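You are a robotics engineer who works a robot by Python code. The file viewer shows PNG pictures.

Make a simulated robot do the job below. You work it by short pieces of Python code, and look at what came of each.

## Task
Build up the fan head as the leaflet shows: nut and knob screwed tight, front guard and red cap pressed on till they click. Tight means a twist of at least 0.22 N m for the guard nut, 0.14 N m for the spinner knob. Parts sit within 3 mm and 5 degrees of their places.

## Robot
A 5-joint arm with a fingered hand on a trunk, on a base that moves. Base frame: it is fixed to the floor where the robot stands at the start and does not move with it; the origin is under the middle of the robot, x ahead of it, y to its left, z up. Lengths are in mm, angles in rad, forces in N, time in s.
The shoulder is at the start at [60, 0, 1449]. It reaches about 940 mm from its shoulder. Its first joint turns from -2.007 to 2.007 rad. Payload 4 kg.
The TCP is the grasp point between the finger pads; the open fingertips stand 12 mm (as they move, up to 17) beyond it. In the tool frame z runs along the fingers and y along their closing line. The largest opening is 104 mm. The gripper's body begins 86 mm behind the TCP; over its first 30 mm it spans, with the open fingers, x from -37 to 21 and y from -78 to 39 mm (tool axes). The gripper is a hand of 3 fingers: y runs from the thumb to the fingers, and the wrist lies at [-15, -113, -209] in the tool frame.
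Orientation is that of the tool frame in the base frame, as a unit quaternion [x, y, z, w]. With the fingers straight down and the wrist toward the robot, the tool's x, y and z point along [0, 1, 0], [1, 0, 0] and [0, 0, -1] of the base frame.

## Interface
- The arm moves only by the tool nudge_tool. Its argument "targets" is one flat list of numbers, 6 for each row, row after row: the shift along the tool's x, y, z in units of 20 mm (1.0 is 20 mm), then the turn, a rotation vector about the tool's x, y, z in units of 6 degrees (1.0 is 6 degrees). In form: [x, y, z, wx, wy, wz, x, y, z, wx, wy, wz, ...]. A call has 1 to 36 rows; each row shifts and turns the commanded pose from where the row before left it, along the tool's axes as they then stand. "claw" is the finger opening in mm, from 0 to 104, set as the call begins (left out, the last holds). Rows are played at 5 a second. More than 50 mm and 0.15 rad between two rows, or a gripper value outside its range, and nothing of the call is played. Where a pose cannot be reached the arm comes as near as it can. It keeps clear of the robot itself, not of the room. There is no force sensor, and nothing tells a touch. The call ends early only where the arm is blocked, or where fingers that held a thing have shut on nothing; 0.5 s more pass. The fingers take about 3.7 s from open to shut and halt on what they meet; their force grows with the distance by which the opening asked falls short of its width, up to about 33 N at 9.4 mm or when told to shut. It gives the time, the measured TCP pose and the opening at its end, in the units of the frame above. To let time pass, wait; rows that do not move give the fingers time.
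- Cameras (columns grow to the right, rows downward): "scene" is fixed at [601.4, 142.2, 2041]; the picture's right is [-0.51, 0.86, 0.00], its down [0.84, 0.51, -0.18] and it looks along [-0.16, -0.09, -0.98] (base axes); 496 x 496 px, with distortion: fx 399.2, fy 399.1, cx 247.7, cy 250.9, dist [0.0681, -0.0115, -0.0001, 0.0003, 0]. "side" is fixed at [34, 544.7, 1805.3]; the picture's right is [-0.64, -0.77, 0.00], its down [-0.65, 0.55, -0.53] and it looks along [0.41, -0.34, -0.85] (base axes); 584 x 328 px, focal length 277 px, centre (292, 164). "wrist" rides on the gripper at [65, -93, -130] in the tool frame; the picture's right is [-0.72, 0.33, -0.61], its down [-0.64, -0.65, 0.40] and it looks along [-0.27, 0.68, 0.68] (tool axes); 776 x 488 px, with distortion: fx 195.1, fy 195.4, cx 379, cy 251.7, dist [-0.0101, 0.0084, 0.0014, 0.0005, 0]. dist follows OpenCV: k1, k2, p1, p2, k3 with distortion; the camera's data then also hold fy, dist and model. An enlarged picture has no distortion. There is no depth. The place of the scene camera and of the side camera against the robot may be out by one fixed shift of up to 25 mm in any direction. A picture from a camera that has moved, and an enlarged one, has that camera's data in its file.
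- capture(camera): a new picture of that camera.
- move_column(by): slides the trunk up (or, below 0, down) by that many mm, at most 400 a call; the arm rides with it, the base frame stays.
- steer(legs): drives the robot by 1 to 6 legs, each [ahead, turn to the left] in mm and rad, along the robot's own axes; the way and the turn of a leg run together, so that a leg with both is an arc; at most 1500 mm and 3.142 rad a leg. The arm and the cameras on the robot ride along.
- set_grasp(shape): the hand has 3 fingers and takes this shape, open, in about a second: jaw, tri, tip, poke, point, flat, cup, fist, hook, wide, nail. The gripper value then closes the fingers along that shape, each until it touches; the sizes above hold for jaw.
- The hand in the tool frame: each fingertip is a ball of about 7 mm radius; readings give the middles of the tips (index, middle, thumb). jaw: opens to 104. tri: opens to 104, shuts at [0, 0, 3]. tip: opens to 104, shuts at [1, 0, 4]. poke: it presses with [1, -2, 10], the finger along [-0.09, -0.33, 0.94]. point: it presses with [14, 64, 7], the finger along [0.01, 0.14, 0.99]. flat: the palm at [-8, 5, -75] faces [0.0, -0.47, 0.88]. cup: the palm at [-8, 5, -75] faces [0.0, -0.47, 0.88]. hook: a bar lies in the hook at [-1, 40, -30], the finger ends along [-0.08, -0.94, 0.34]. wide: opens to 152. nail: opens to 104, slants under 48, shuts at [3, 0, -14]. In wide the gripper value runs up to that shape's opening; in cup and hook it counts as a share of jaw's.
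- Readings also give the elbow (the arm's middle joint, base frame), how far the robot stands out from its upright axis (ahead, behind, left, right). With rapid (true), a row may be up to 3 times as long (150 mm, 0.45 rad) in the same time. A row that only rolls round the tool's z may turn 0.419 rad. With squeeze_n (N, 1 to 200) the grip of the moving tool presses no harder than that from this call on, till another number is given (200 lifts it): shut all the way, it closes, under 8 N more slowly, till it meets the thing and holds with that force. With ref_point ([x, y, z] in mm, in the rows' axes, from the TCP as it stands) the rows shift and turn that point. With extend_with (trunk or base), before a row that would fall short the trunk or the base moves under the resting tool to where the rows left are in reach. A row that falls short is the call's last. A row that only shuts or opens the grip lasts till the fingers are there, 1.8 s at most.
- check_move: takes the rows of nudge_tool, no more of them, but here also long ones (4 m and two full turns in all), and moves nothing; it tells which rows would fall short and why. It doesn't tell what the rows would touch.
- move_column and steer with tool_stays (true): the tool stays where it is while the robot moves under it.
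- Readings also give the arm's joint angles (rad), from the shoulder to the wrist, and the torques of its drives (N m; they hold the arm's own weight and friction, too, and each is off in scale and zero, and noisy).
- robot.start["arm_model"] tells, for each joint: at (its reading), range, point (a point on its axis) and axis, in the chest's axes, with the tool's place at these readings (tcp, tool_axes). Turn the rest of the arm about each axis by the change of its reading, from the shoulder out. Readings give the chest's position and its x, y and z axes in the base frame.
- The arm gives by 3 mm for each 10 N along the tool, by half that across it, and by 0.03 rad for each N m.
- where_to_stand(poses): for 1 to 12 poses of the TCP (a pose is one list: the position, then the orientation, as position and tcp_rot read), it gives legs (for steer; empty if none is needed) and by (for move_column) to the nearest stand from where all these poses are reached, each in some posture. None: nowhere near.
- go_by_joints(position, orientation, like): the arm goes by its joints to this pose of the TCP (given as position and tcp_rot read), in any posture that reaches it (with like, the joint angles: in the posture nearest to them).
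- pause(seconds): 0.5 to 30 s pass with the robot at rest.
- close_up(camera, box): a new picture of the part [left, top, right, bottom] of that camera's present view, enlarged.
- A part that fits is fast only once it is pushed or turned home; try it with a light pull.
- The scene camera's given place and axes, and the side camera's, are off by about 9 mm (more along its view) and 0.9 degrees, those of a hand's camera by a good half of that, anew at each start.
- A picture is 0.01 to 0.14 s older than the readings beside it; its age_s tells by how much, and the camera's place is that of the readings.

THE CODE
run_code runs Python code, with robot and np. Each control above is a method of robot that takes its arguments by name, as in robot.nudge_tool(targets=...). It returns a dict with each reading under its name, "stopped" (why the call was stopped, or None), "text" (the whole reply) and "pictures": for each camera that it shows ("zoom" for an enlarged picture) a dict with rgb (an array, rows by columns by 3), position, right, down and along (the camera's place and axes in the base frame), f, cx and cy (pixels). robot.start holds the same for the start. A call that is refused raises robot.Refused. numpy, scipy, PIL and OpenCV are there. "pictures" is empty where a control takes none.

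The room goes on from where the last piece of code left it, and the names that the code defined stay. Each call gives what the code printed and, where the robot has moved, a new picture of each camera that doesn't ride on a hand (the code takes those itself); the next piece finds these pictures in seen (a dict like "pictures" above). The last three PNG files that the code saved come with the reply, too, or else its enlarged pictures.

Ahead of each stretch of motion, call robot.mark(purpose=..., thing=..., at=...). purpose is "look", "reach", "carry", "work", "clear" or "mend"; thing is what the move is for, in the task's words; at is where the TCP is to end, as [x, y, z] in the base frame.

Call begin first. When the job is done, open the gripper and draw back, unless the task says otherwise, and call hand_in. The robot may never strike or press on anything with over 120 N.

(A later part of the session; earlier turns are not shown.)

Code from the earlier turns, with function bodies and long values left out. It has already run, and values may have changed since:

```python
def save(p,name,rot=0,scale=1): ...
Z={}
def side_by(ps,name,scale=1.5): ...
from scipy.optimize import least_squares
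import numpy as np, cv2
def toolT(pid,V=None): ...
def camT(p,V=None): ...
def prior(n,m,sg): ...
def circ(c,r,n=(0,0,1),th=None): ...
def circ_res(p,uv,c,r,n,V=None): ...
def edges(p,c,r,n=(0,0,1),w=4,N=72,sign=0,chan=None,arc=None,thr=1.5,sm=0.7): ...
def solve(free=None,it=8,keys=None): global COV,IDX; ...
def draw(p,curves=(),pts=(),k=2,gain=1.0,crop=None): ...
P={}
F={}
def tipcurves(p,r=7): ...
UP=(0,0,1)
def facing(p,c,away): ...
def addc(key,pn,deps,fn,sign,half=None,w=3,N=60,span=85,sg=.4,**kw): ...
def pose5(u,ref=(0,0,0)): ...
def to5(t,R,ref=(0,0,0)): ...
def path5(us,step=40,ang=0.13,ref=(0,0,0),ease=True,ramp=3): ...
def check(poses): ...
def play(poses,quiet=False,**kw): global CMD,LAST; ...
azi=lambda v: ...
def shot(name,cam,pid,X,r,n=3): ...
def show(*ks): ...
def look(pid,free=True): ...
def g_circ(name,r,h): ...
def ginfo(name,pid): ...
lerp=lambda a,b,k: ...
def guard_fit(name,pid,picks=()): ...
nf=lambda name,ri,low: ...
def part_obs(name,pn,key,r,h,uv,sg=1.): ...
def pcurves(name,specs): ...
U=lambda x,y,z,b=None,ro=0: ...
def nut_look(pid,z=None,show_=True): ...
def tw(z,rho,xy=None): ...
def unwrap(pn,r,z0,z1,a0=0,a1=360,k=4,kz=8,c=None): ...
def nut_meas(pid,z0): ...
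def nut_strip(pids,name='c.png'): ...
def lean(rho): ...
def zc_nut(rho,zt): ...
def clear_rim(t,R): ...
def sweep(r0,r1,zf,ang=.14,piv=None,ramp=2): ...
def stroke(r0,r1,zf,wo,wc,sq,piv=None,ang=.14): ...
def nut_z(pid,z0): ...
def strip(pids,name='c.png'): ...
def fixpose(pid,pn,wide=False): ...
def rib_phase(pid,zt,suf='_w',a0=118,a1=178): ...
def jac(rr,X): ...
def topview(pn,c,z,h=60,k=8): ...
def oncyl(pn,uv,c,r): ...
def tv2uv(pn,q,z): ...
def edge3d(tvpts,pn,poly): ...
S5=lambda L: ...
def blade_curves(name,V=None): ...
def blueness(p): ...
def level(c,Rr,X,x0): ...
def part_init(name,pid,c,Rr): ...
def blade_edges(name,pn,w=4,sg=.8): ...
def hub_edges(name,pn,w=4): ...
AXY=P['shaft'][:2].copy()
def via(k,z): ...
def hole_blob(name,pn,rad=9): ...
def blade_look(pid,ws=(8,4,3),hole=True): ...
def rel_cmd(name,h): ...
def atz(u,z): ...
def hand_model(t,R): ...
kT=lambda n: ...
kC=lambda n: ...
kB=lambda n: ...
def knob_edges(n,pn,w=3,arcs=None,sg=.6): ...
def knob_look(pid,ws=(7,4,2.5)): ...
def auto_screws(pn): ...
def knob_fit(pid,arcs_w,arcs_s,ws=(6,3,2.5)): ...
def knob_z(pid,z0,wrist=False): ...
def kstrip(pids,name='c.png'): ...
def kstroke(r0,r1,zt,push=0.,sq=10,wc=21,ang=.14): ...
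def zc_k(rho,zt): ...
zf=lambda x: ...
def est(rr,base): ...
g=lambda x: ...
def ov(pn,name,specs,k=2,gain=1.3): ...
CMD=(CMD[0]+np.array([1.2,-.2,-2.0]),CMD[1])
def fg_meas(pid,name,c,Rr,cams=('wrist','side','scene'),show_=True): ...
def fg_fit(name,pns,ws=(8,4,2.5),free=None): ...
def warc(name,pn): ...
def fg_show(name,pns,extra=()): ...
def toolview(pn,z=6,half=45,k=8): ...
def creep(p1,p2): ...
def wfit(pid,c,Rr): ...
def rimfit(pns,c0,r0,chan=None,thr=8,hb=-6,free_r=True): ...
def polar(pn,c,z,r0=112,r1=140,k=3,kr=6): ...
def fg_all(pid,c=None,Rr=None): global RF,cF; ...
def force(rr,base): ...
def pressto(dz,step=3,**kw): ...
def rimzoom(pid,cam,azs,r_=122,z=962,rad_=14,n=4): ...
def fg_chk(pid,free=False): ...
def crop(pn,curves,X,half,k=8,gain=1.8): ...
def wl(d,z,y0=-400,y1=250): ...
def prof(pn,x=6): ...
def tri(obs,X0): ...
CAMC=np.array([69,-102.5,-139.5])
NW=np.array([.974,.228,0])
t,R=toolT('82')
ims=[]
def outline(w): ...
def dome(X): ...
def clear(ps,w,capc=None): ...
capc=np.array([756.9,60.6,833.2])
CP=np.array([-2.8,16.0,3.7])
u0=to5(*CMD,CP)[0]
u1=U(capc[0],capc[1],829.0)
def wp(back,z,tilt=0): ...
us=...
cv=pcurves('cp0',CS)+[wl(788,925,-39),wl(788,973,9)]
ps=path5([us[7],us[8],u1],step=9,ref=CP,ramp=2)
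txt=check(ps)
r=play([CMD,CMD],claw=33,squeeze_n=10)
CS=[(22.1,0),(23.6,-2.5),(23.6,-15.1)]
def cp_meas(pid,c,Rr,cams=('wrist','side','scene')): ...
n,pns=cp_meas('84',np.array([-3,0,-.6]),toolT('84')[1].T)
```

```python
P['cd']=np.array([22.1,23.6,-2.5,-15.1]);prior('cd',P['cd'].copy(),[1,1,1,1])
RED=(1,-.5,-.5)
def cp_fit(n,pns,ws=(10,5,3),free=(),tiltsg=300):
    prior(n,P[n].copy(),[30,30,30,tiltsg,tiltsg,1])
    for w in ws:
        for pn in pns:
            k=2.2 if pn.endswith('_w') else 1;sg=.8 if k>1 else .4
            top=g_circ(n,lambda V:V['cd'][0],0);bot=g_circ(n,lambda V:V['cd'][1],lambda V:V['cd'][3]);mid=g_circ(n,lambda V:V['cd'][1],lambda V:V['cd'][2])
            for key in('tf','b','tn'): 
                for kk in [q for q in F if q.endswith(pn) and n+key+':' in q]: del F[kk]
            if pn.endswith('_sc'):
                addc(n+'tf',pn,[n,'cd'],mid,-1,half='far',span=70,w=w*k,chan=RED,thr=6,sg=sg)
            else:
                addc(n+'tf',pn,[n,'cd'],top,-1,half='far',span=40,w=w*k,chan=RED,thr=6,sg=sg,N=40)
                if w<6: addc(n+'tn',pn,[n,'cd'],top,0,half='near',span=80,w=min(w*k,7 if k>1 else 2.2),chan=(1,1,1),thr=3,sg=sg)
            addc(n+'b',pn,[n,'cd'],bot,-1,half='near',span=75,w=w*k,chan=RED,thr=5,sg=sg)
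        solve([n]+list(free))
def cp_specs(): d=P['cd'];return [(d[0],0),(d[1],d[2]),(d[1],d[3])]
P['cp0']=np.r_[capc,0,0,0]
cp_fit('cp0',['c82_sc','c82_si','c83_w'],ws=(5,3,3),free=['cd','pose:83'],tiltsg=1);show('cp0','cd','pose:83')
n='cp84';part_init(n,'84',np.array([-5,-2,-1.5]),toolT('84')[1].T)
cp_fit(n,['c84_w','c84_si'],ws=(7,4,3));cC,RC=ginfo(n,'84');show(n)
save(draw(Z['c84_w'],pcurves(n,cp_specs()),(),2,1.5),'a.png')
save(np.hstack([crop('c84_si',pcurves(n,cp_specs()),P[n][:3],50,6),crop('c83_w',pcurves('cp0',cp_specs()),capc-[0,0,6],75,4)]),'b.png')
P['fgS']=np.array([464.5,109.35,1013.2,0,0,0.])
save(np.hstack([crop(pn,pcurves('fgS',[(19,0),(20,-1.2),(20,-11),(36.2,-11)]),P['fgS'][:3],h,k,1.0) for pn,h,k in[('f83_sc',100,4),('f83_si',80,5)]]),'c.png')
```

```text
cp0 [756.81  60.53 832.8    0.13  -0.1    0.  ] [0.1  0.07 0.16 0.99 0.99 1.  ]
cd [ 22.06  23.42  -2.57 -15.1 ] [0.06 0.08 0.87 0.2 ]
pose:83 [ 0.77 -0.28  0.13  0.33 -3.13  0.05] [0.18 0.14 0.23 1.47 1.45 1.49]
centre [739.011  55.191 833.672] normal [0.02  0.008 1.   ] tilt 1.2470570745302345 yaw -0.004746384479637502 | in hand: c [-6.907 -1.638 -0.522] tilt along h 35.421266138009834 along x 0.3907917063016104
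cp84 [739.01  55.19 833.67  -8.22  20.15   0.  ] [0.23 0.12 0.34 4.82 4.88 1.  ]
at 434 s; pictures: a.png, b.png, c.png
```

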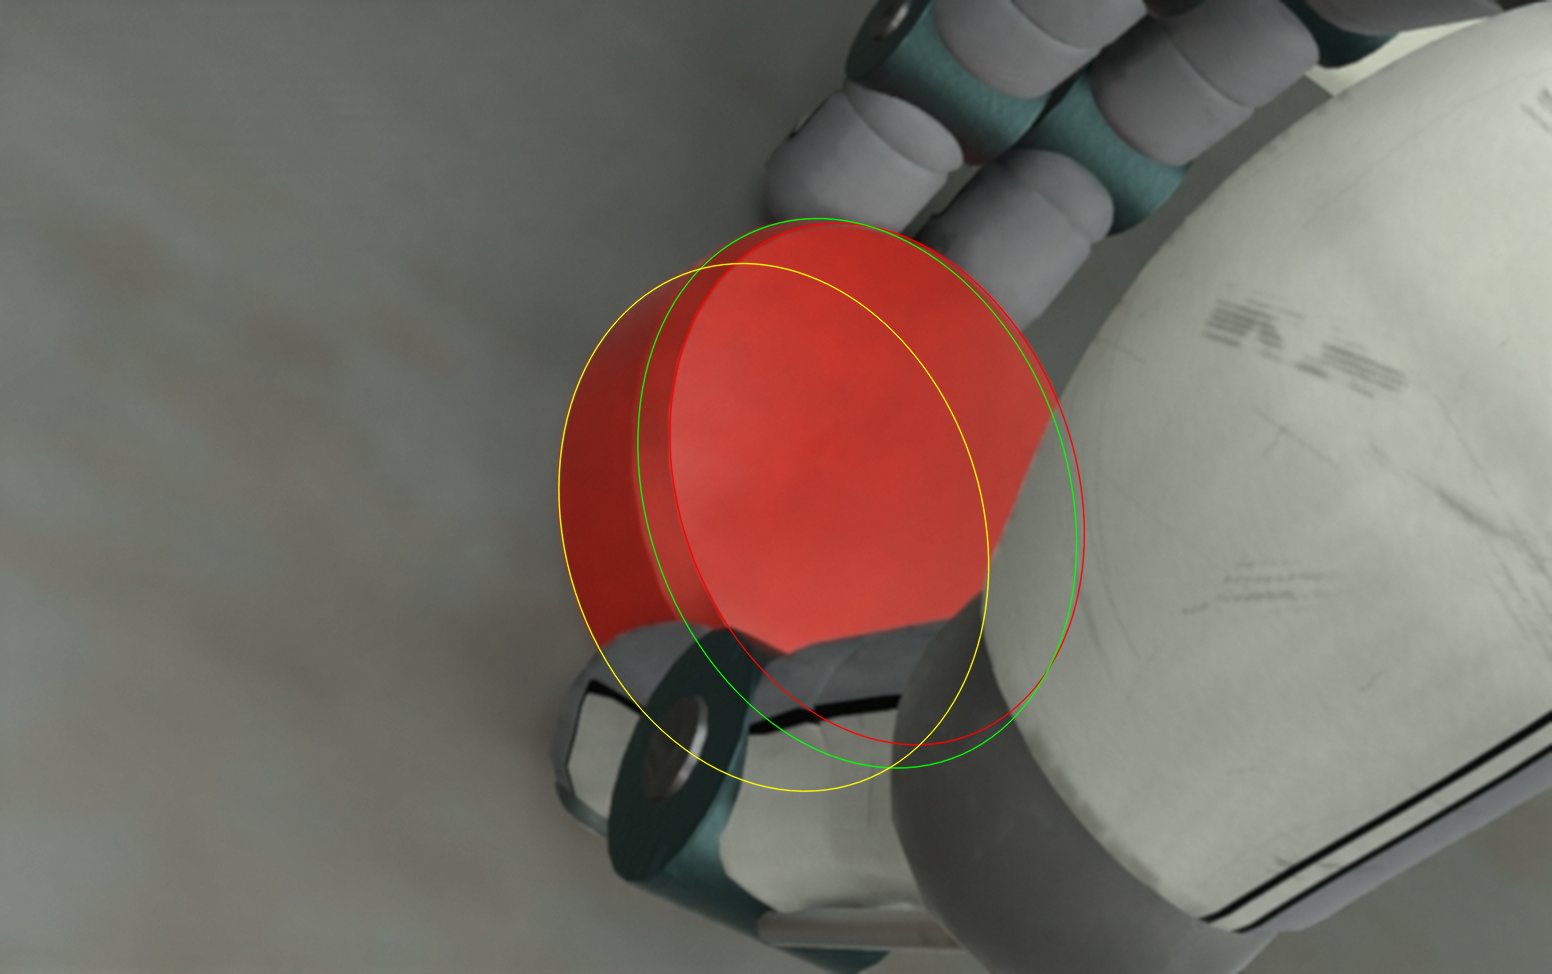

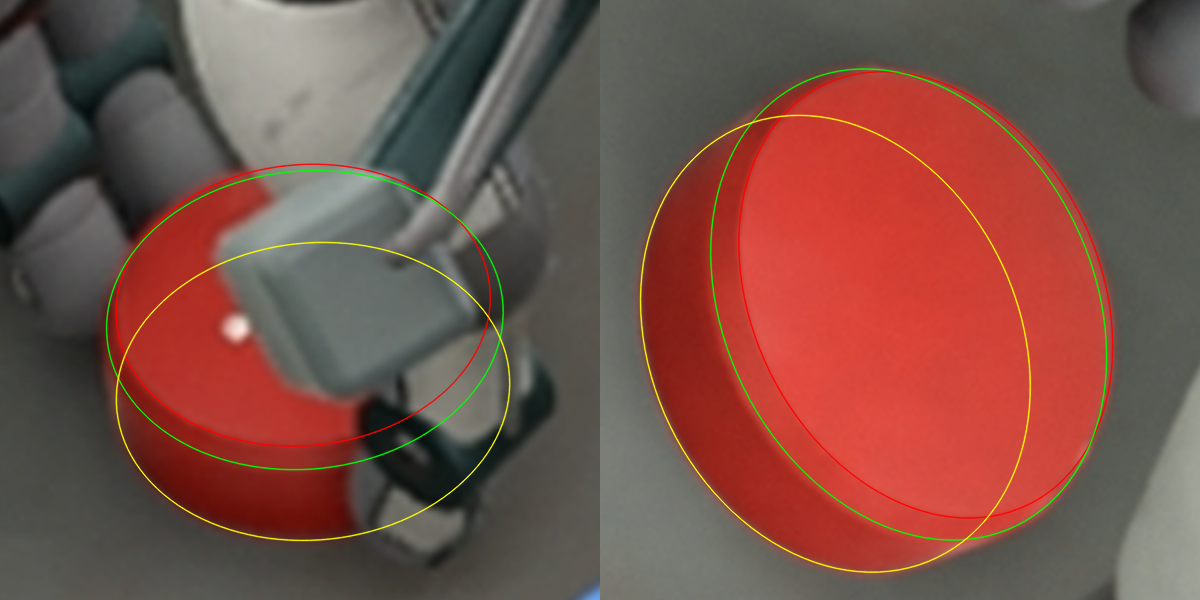

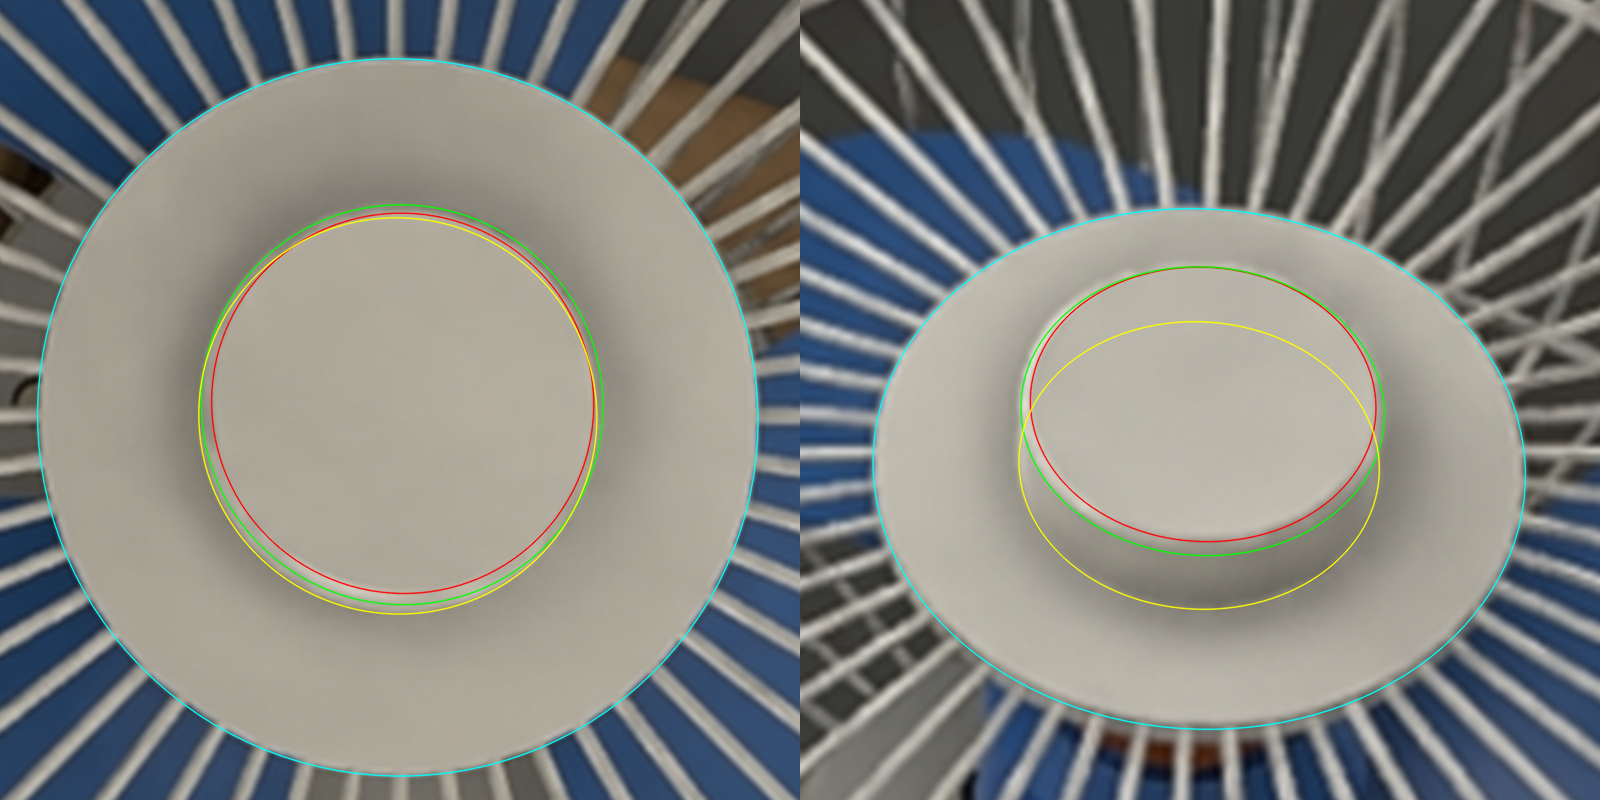

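```python
BXY=np.array([464.45,109.3]);P['fgS']=np.r_[BXY,1013.4,0,0,0.];BS_=[(19,0),(20,-1.3),(20,-11.2),(36.2,-11.2)]
cR=cC+RC[:,2]*-15.1;print(cR)
u0=to5(*CMD,cR)[0];u1=U(*BXY,1020.5);L_=np.linalg.norm(u1[:2]-u0[:2])
us=[u0,via(3/L_,832),via(13/L_,862),via(32/L_,920),via(72/L_,995),via(150/L_,1036),via(235/L_,1040),via(.99,1031),u1]
ps=path5(us,step=38,ref=cR,ramp=4);clear(ps,40);txt=check(ps);assert 'fall short' not in txt
robot.mark(purpose='carry',thing='red cap',at=list(ps[-1][0].round(1)))
r=play(ps,claw=33,squeeze_n=8);print(r['fingertips'])
def cp_all(pid,free=True,ws=(10,5,3),c=None):
    global cC,RC
    look(pid,free);n,pns=cp_meas(pid,cC if c is None else c,RC)
    if not free: P['pose:'+pid]=np.zeros(6)
    prior('pose:'+pid,P['pose:'+pid].copy(),[1,1,1,4,4,4])
    a=azi(toolT(pid)[1][:,1])
    for w in(20,8,5):
        addc('fgSpl',pns[0],['fgS'],g_circ('fgS',36.2,-11.2),-1,w=w,N=100,sg=1.5,thr=6,arc=(a+35,a+85))
        uv=edges(Z[pns[0]],*g_circ('fgS',36.2,-14.2)(P),w=w,N=100,sign=-1,thr=6,arc=(a+95,a+165));part_obs('fgS',pns[0],'pb',36.2,-14.2,uv,2.)
        solve(['pose:'+pid])
    cp_fit(n,pns[:2],ws=ws,free=['pose:'+pid]);cC,RC=ginfo(n,pid);show(n,'pose:'+pid)
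    b=g_circ(n,23.4,-15.1)(P)[0];print('bottom centre - boss top',(b-P['fgS'][:3]).round(2))
    cv=pcurves(n,cp_specs())+pcurves('fgS',BS_[1:])
    save(draw(Z[pns[0]],cv,(),2,1.2),'a.png')
    save(np.hstack([crop(pns[1],c_,b,80,5,1.2) for c_ in([],cv)]),'b.png');return b
b=cp_all('85')
```

```text
[-7.01  -1.95  14.575]
[739.  63. 841.] sill 13 wall 35 cam 19 thumb 159 fing 201 wrist 36 thz 838 
[734.  64. 858.] sill 14 wall 39 cam 24 thumb 144 fing 188 wrist 46 thz 855 
[726.  65. 883.] sill 14 wall 47 cam 34 thumb 122 fing 169 wrist 64 thz 880 
[716.  67. 917.] sill 23 wall 56 cam 56 thumb 97 fing 147 wrist 91 thz 914 
[703.  70. 950.] sill 35 wall 68 cam 82 thumb 76 fing 129 wrist 117 thz 947 
[689.  73. 982.] sill 48 wall 81 cam 107 thumb 62 fing 115 wrist 145 thz 979 
[ 669.   76. 1010.] sill 67 wall 100 cam 132 thumb 56 fing 101 wrist 170 thz 1008 
[ 642.   82. 1032.] sill 92 wall 125 cam 145 thumb 50 fing 88 wrist 182 thz 1029 
[ 610.   88. 1047.] sill 121 wall 154 cam 154 thumb 48 fing 74 wrist 192 thz 1044 
[ 576.   95. 1052.] sill 153 wall 186 cam 157 thumb 43 fing 58 wrist 194 thz 1049 
[ 542.  101. 1054.] sill 186 wall 219 cam 162 thumb 39 fing 47 wrist 197 thz 1051 
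[ 507.  108. 1055.] sill 218 wall 251 cam 170 thumb 29 fing 42 wrist 202 thz 1052 
[ 481.  113. 1051.] sill 242 wall 275 cam 174 thumb 26 fing 32 wrist 204 thz 1049 
[ 466.  116. 1044.] sill 256 wall 289 cam 169 thumb 18 fing 19 wrist 201 thz 1041 
[ 465.  117. 1035.] sill 257 wall 290 cam 161 thumb 10 fing 10 wrist 194 thz 1032 
t 437.2 pos [ 465.3  116.1 1038. ] err [ 0.655 -0.474  2.925] rot err mrad [-1.6  1.2 -0.7] w 37.6 tq [0.79, -12.86, -2.41, -0.8, 0.09] chest [-0.0, 0.4, 1307.5] stop None
[[7.0, 22.3, 4.2], [-11.2, 25.5, 3.1], [0.6, -29.9, 3.1]]
centre [ 464.647  108.413 1038.521] normal [0.014 0.021 1.   ] tilt 1.437441662888666 yaw 10.05155788369569 | in hand: c [-7.345 -1.522  0.77 ] tilt along h 34.89267194328717 along x 0.9165760449868658
cp85 [ 464.65  108.41 1038.52  -20.65   14.24  175.59] [0.25 0.2  0.39 5.39 5.23 1.  ]
pose:85 [-0.95 -0.19  1.27 -1.36  8.09  0.61] [0.26 0.17 0.37 3.34 3.06 4.  ]
bottom centre - boss top [-0.02 -1.2  10.03]
at 437 s; pictures: scene, side, a.png, b.png
```

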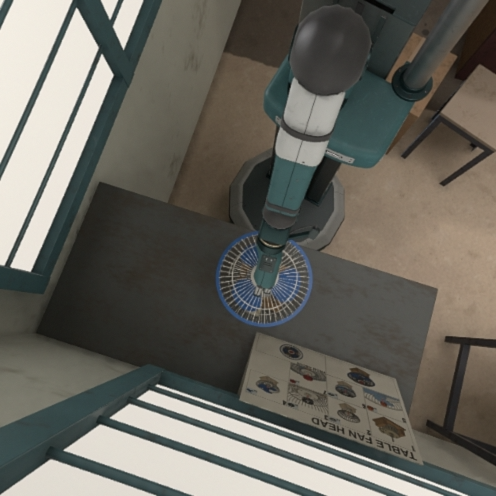

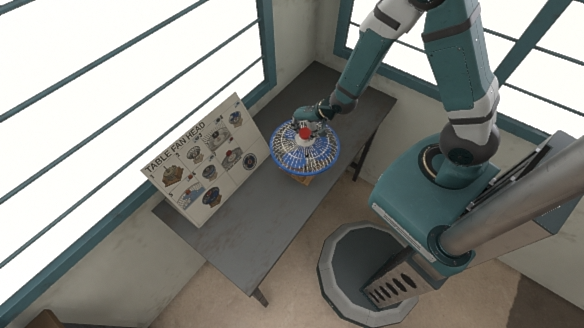

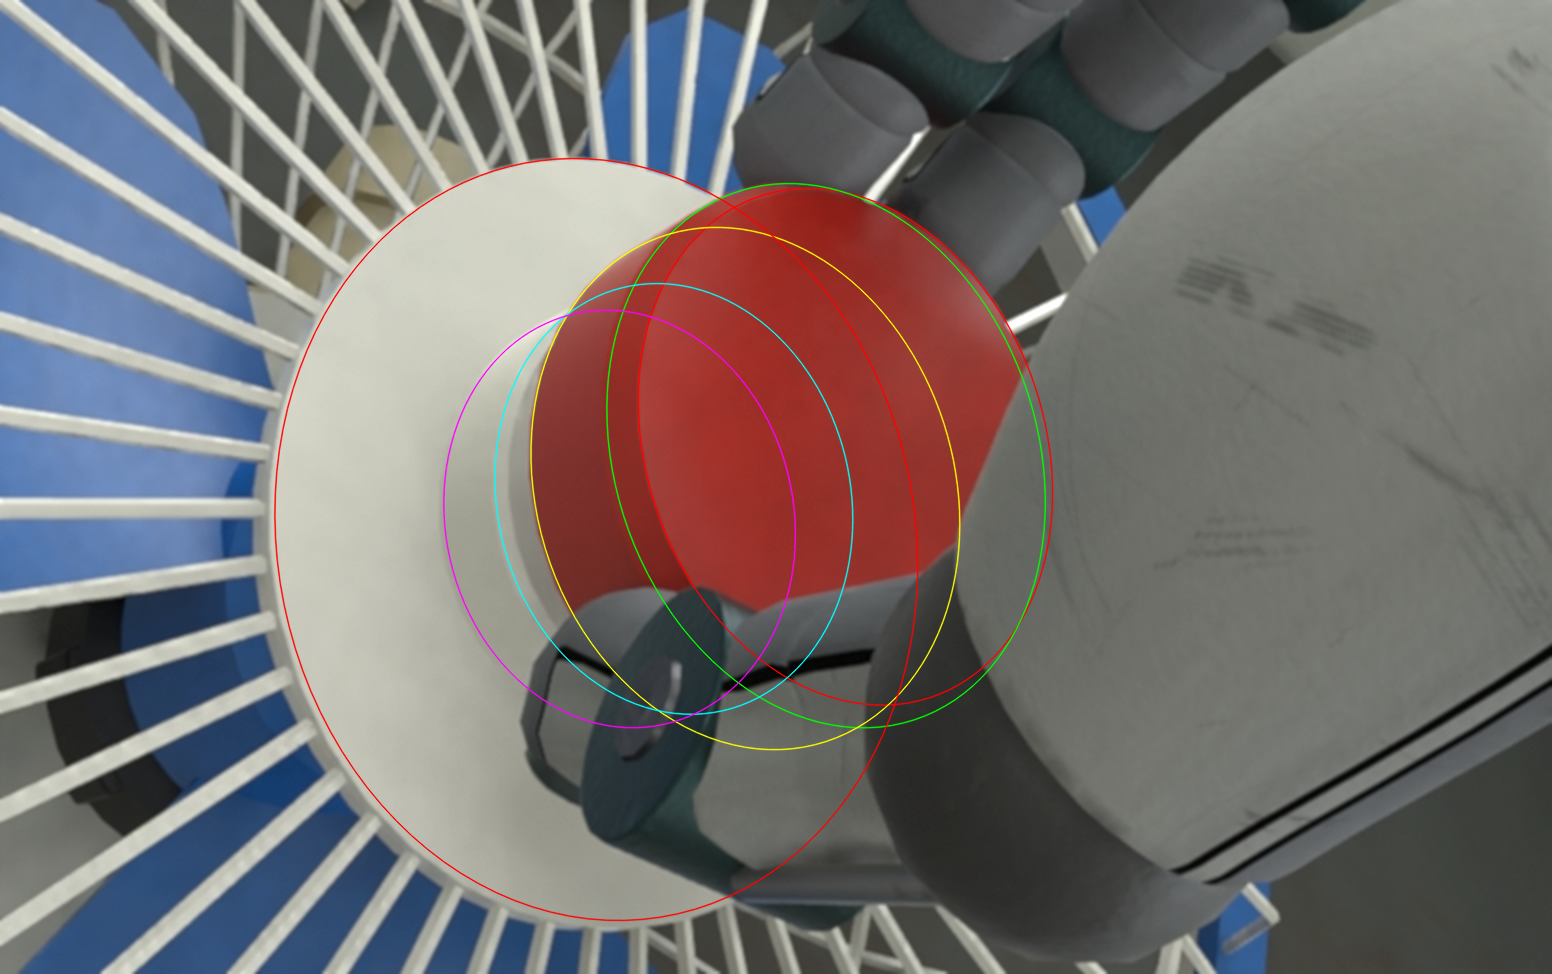

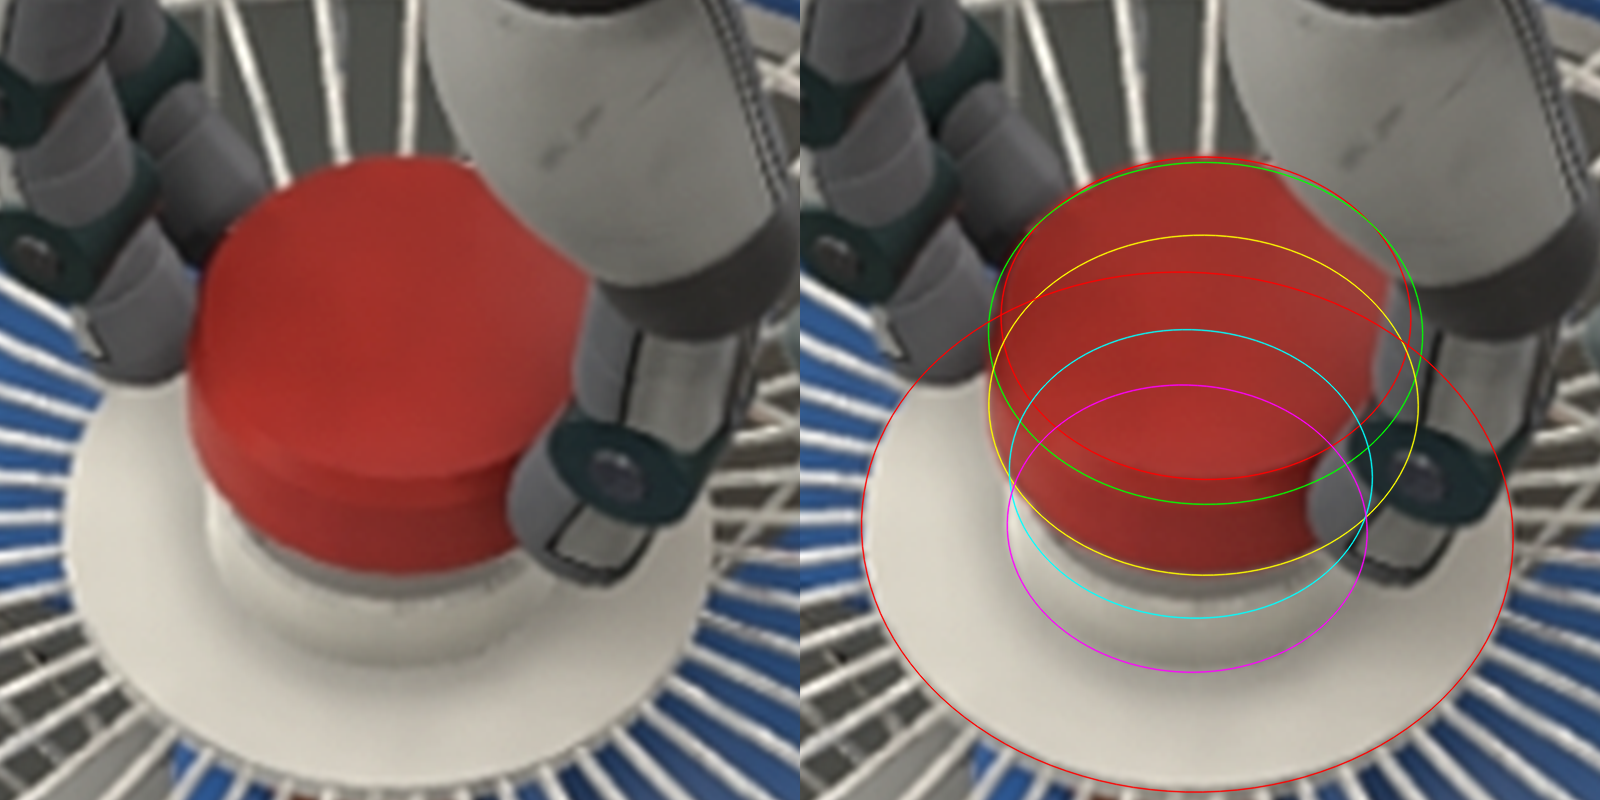

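```python
R79=r;THING='red cap'
cR,RR=rel_cmd('cp85',-15.1);u0=to5(*CMD,cR)[0]
ul=level(cR,RR,np.r_[BXY,1009.],u0[3:]);print(u0,ul)
ug=np.r_[ul[:3],lerp(u0,ul,.7)[3:]]
ps=path5([u0,atz(ug,1017.5),ug],step=3.2,ref=cR,ramp=2);txt=check(ps);assert 'fall short' not in txt
robot.mark(purpose='carry',thing='red cap',at=list(ps[-1][0].round(1)))
r=play(ps);print(r['fingertips'],force(r,R79))
b=cp_all('86',free=False)
```

```text
[ 464.432  108.101 1023.425   37.003   -0.   ] [ 464.45   109.3   1009.      38.091    1.541]
t 438.5 pos [ 464.1  115.7 1023.5] err [-0.563 -1.902  2.728] rot err mrad [-0.8  4.7 -0.6] w 37.6 tq [0.6, -12.6, -2.97, -0.91, -0.04] chest [-0.0, 0.3, 1307.5] stop None
[[7.0, 22.3, 4.2], [-11.2, 25.5, 3.1], [0.6, -29.9, 3.1]] [ 1.5  0.8 -1.9]
centre [ 463.862  109.771 1023.765] normal [0.005 0.005 1.   ] tilt 0.4283079798277716 yaw 9.214685424271407 | in hand: c [-7.289 -1.636  0.605] tilt along h 34.97257468975902 along x 0.8639958691564378
cp86 [ 463.86  109.77 1023.77   -5.47    5.1   160.84] [0.23 0.17 0.35 5.58 5.24 1.  ]
pose:86 [-0.3   1.53  0.96 -1.78  3.57 -0.15] [0.3  0.14 0.41 3.48 3.36 4.  ]
bottom centre - boss top [-0.66  0.39 -4.73]
at 439 s; pictures: scene, side, a.png, b.png
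```

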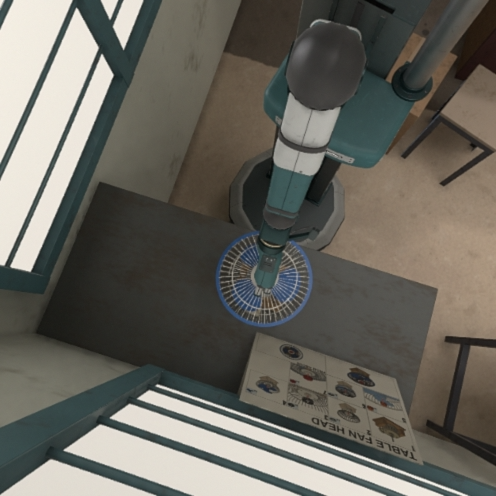

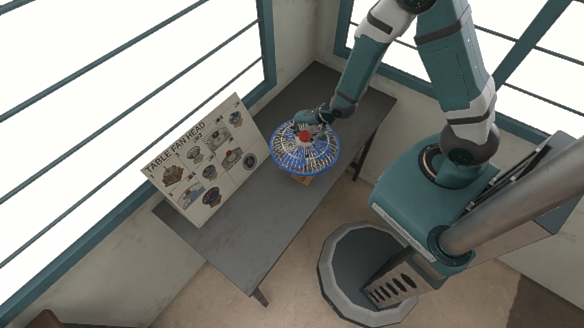

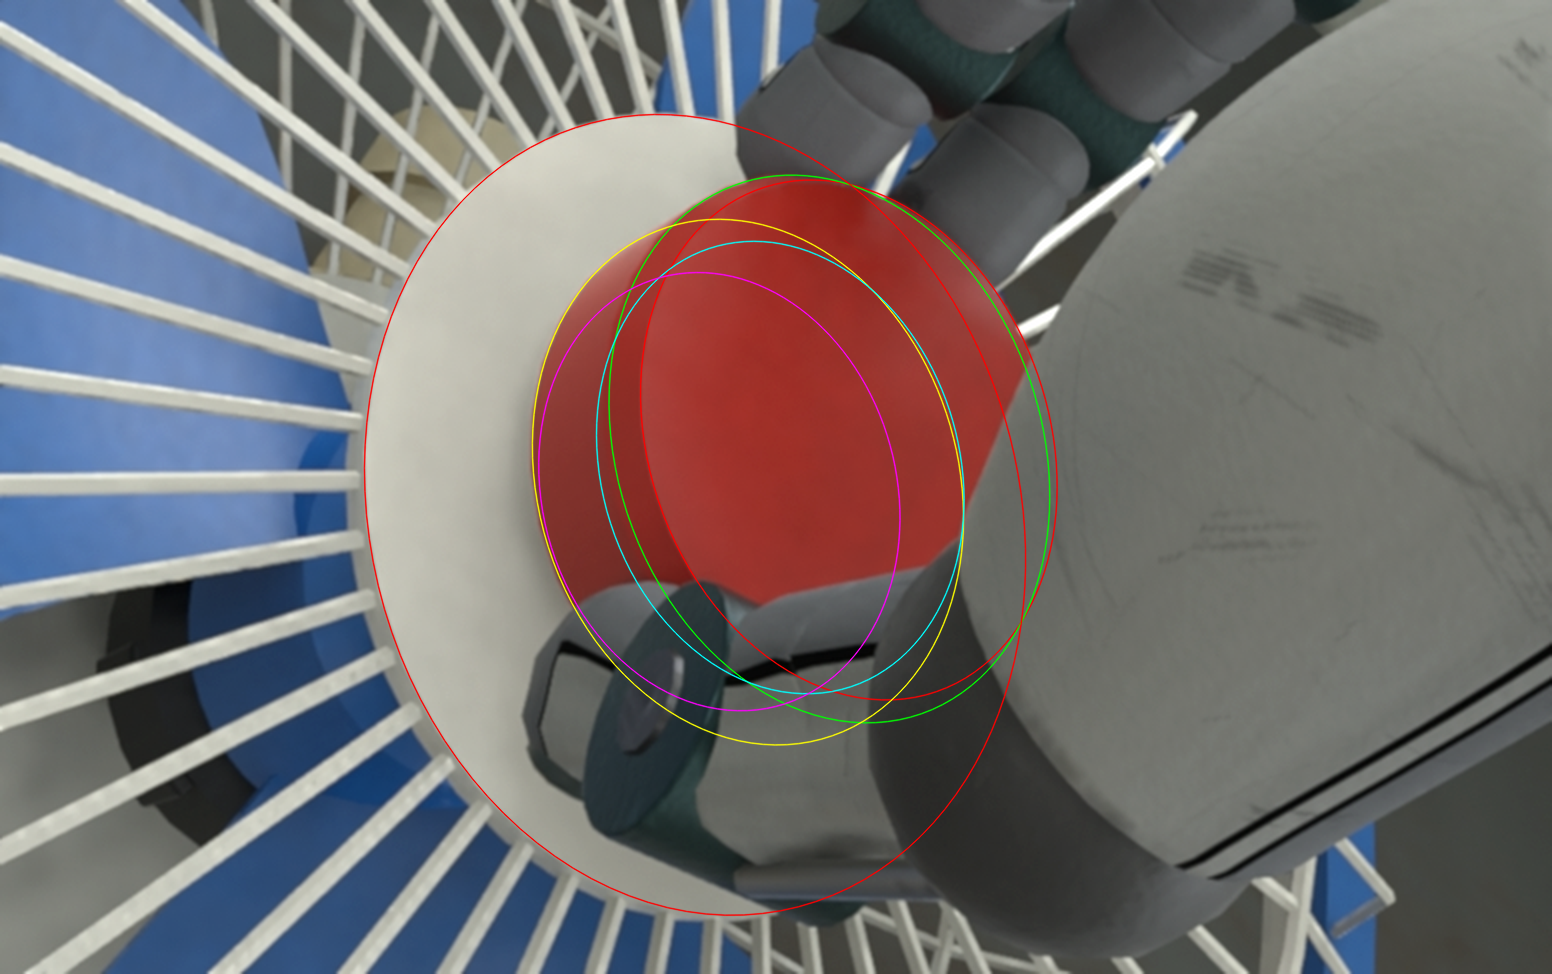

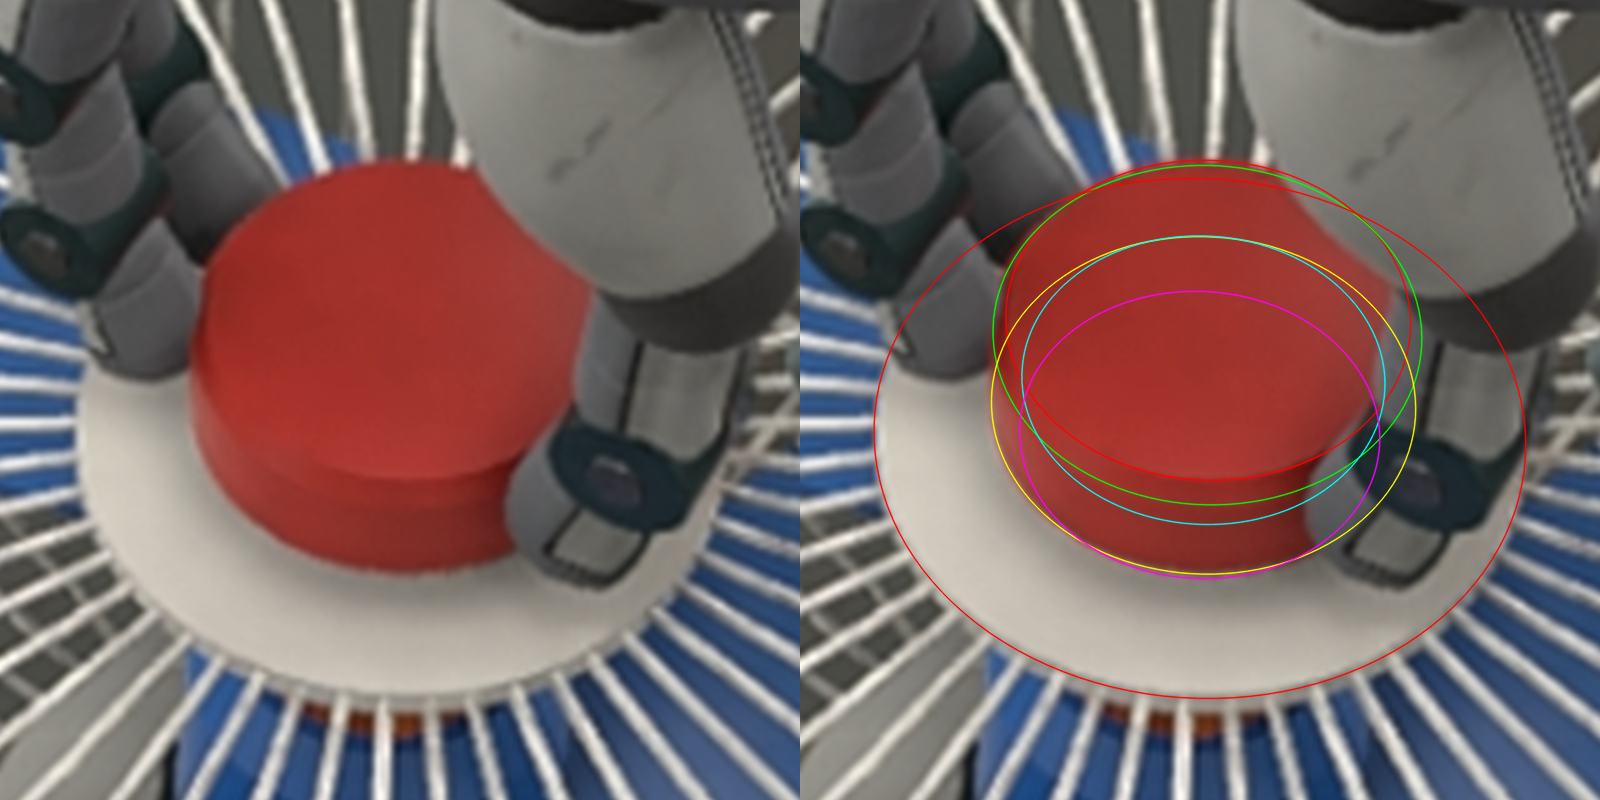

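```python
ug[:2]+=[.4,-.3]
r=pressto(-13,step=2.6,claw=31,squeeze_n=16)
b=cp_all('87',free=False,c=cC-[0,0,1.5])
```

```text
t 440.2 pos [ 464.4  117.  1015.9] err [-0.671 -0.302  8.128] rot err mrad [-6.1  1.2  1.5] w 36.7 tq [2.32, -5.97, -0.76, 0.8, -0.32] chest [-2.0, -0.4, 1308.4] stop None
[[6.2, 20.8, 4.1], [-11.1, 25.3, 3.7], [-1.1, -29.7, 3.2]] F [  4.6  -2.5 -19.8]
centre [ 463.741  109.652 1018.695] normal [ 0.008 -0.005  1.   ] tilt 0.5276373012324761 yaw 9.293676968406452 | in hand: c [-7.81  -2.19  -1.173] tilt along h 35.11173952784499 along x 0.028353321768386636
cp87 [ 463.74  109.65 1018.7     4.79    7.86  162.18] [0.23 0.16 0.35 5.52 5.22 1.  ]
pose:87 [-0.31  0.77  1.69  0.27  3.57 -0.07] [0.31 0.13 0.41 3.51 3.43 4.  ]
bottom centre - boss top [-0.83  0.42 -9.8 ]
at 440 s; pictures: scene, side, a.png, b.png
```

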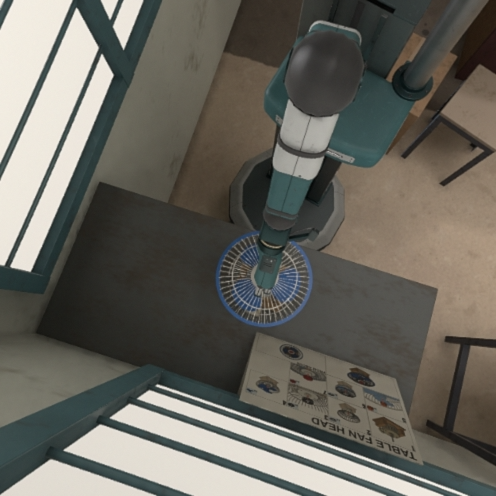

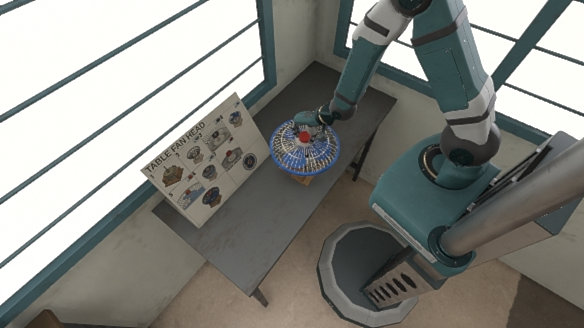

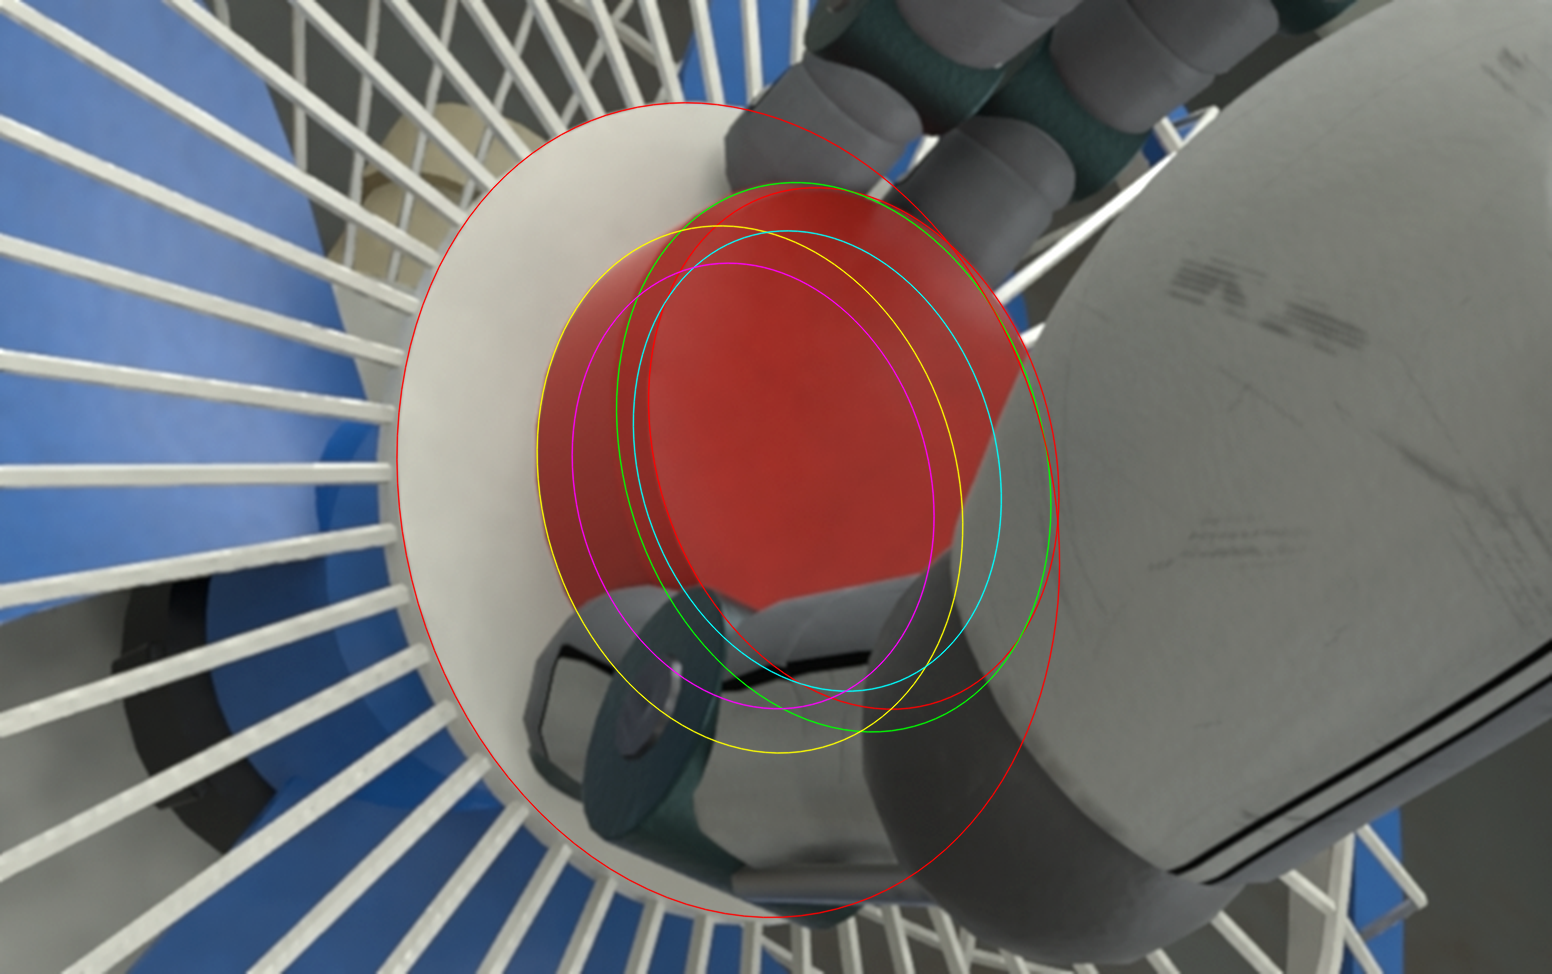

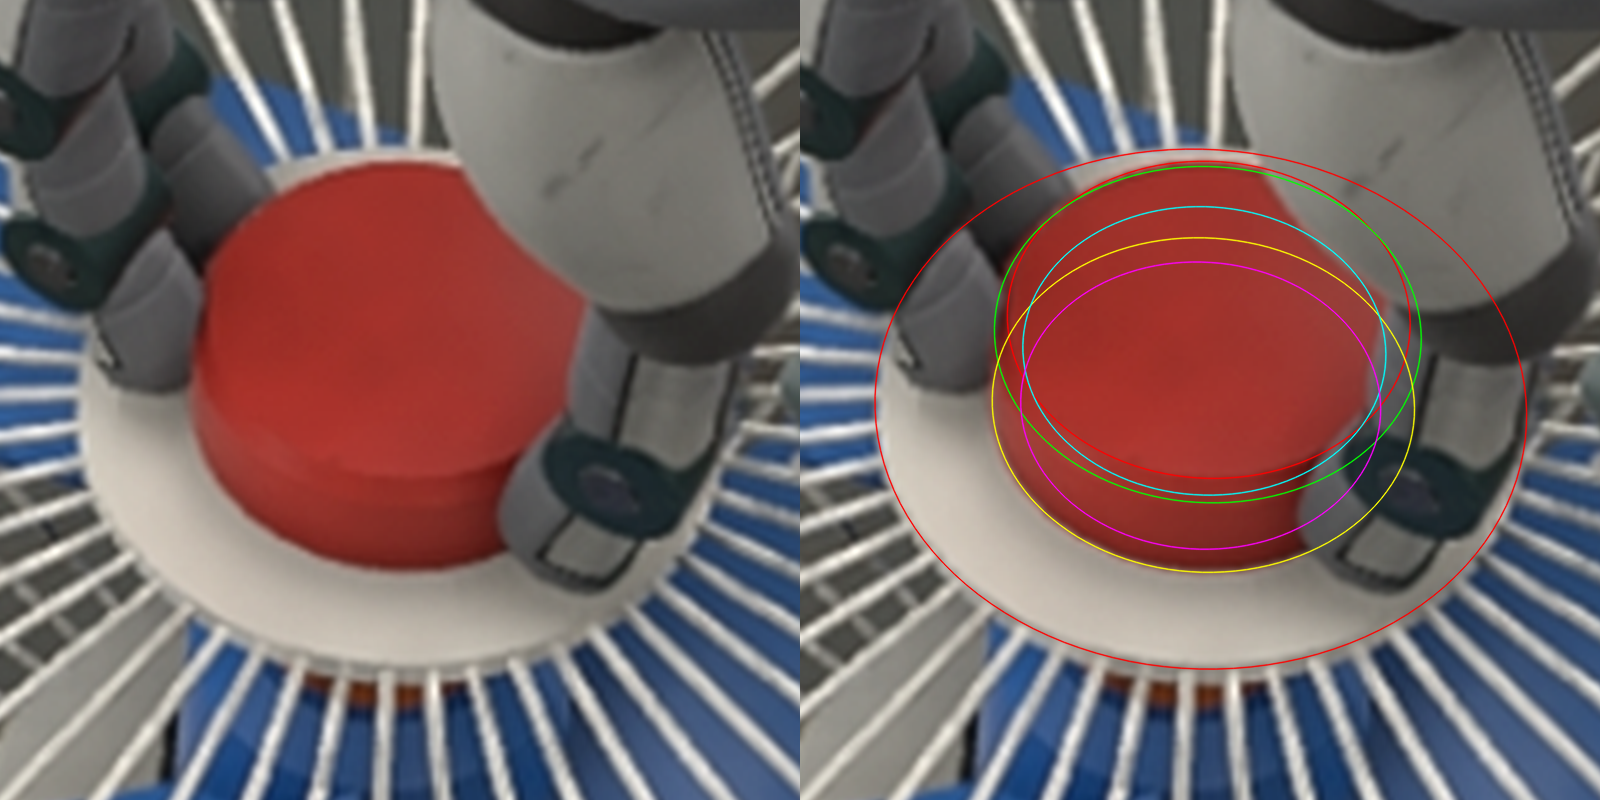

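```python
def cap_z(pid):
    pn=f'c{pid}_si';p=Z[pn];d=P['cd'];z=1018.;out=[]
    for r_,h,far,sp in[(d[0],0,True,25),(d[1],d[3],False,50)]:
        a=facing(p,np.r_[BXY,z],far);uv=edges(p,np.r_[BXY,z+h],r_,w=5,N=60,sign=-1,arc=(a-sp,a+min(sp,25)),chan=RED,thr=6)
        out.append(round(least_squares(lambda x:circ_res(p,uv,np.r_[BXY,x[0]+h],r_,UP),[z],loss='cauchy',f_scale=.3).x[0],2))
    return out
print(cap_z('87'))
r=pressto(-3.2,step=3.5)
b=cp_all('88',free=False,c=cC+[0,0,2])
print(cap_z('88'))
save(np.hstack([crop(pn,[circ(np.r_[BXY,1015],23.4)] if k else [],np.r_[BXY,1015],100,3,1.3) for pn in['c87_sc','c88_sc'] for k in(0,)]),'c.png')
```

```text
[np.float64(1017.49), np.float64(1018.06)]
t 441.3 pos [ 465.   116.7 1017.5] err [-0.071 -0.602 -0.072] rot err mrad [-4.8  2.8  3.1] w 35.8 tq [1.36, -15.03, -3.88, -1.56, -0.03] chest [-1.3, 0.7, 1307.7] stop None
[[6.2, 20.8, 4.1], [-11.1, 25.3, 3.7], [-1.1, -29.7, 3.2]] F [ 1.3 -1.1  4.5]
centre [ 464.166  109.465 1018.217] normal [ 0.011 -0.007  1.   ] tilt 0.7389493697343483 yaw 9.390848545756118 | in hand: c [-7.645 -2.381  0.044] tilt along h 35.19118113792334 along x -0.00341224212272004
cp88 [ 464.17  109.47 1018.22    7.39   10.57  163.86] [0.2  0.15 0.32 5.54 5.15 1.  ]
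pose:88 [-0.28  0.75  0.85  1.5   2.87 -0.02] [0.23 0.11 0.33 3.47 3.4  4.  ]
bottom centre - boss top [ -0.44   0.28 -10.28]
[np.float64(1017.44), np.float64(1018.07)]
at 441 s; pictures: scene, side, a.png, b.png, c.png
```

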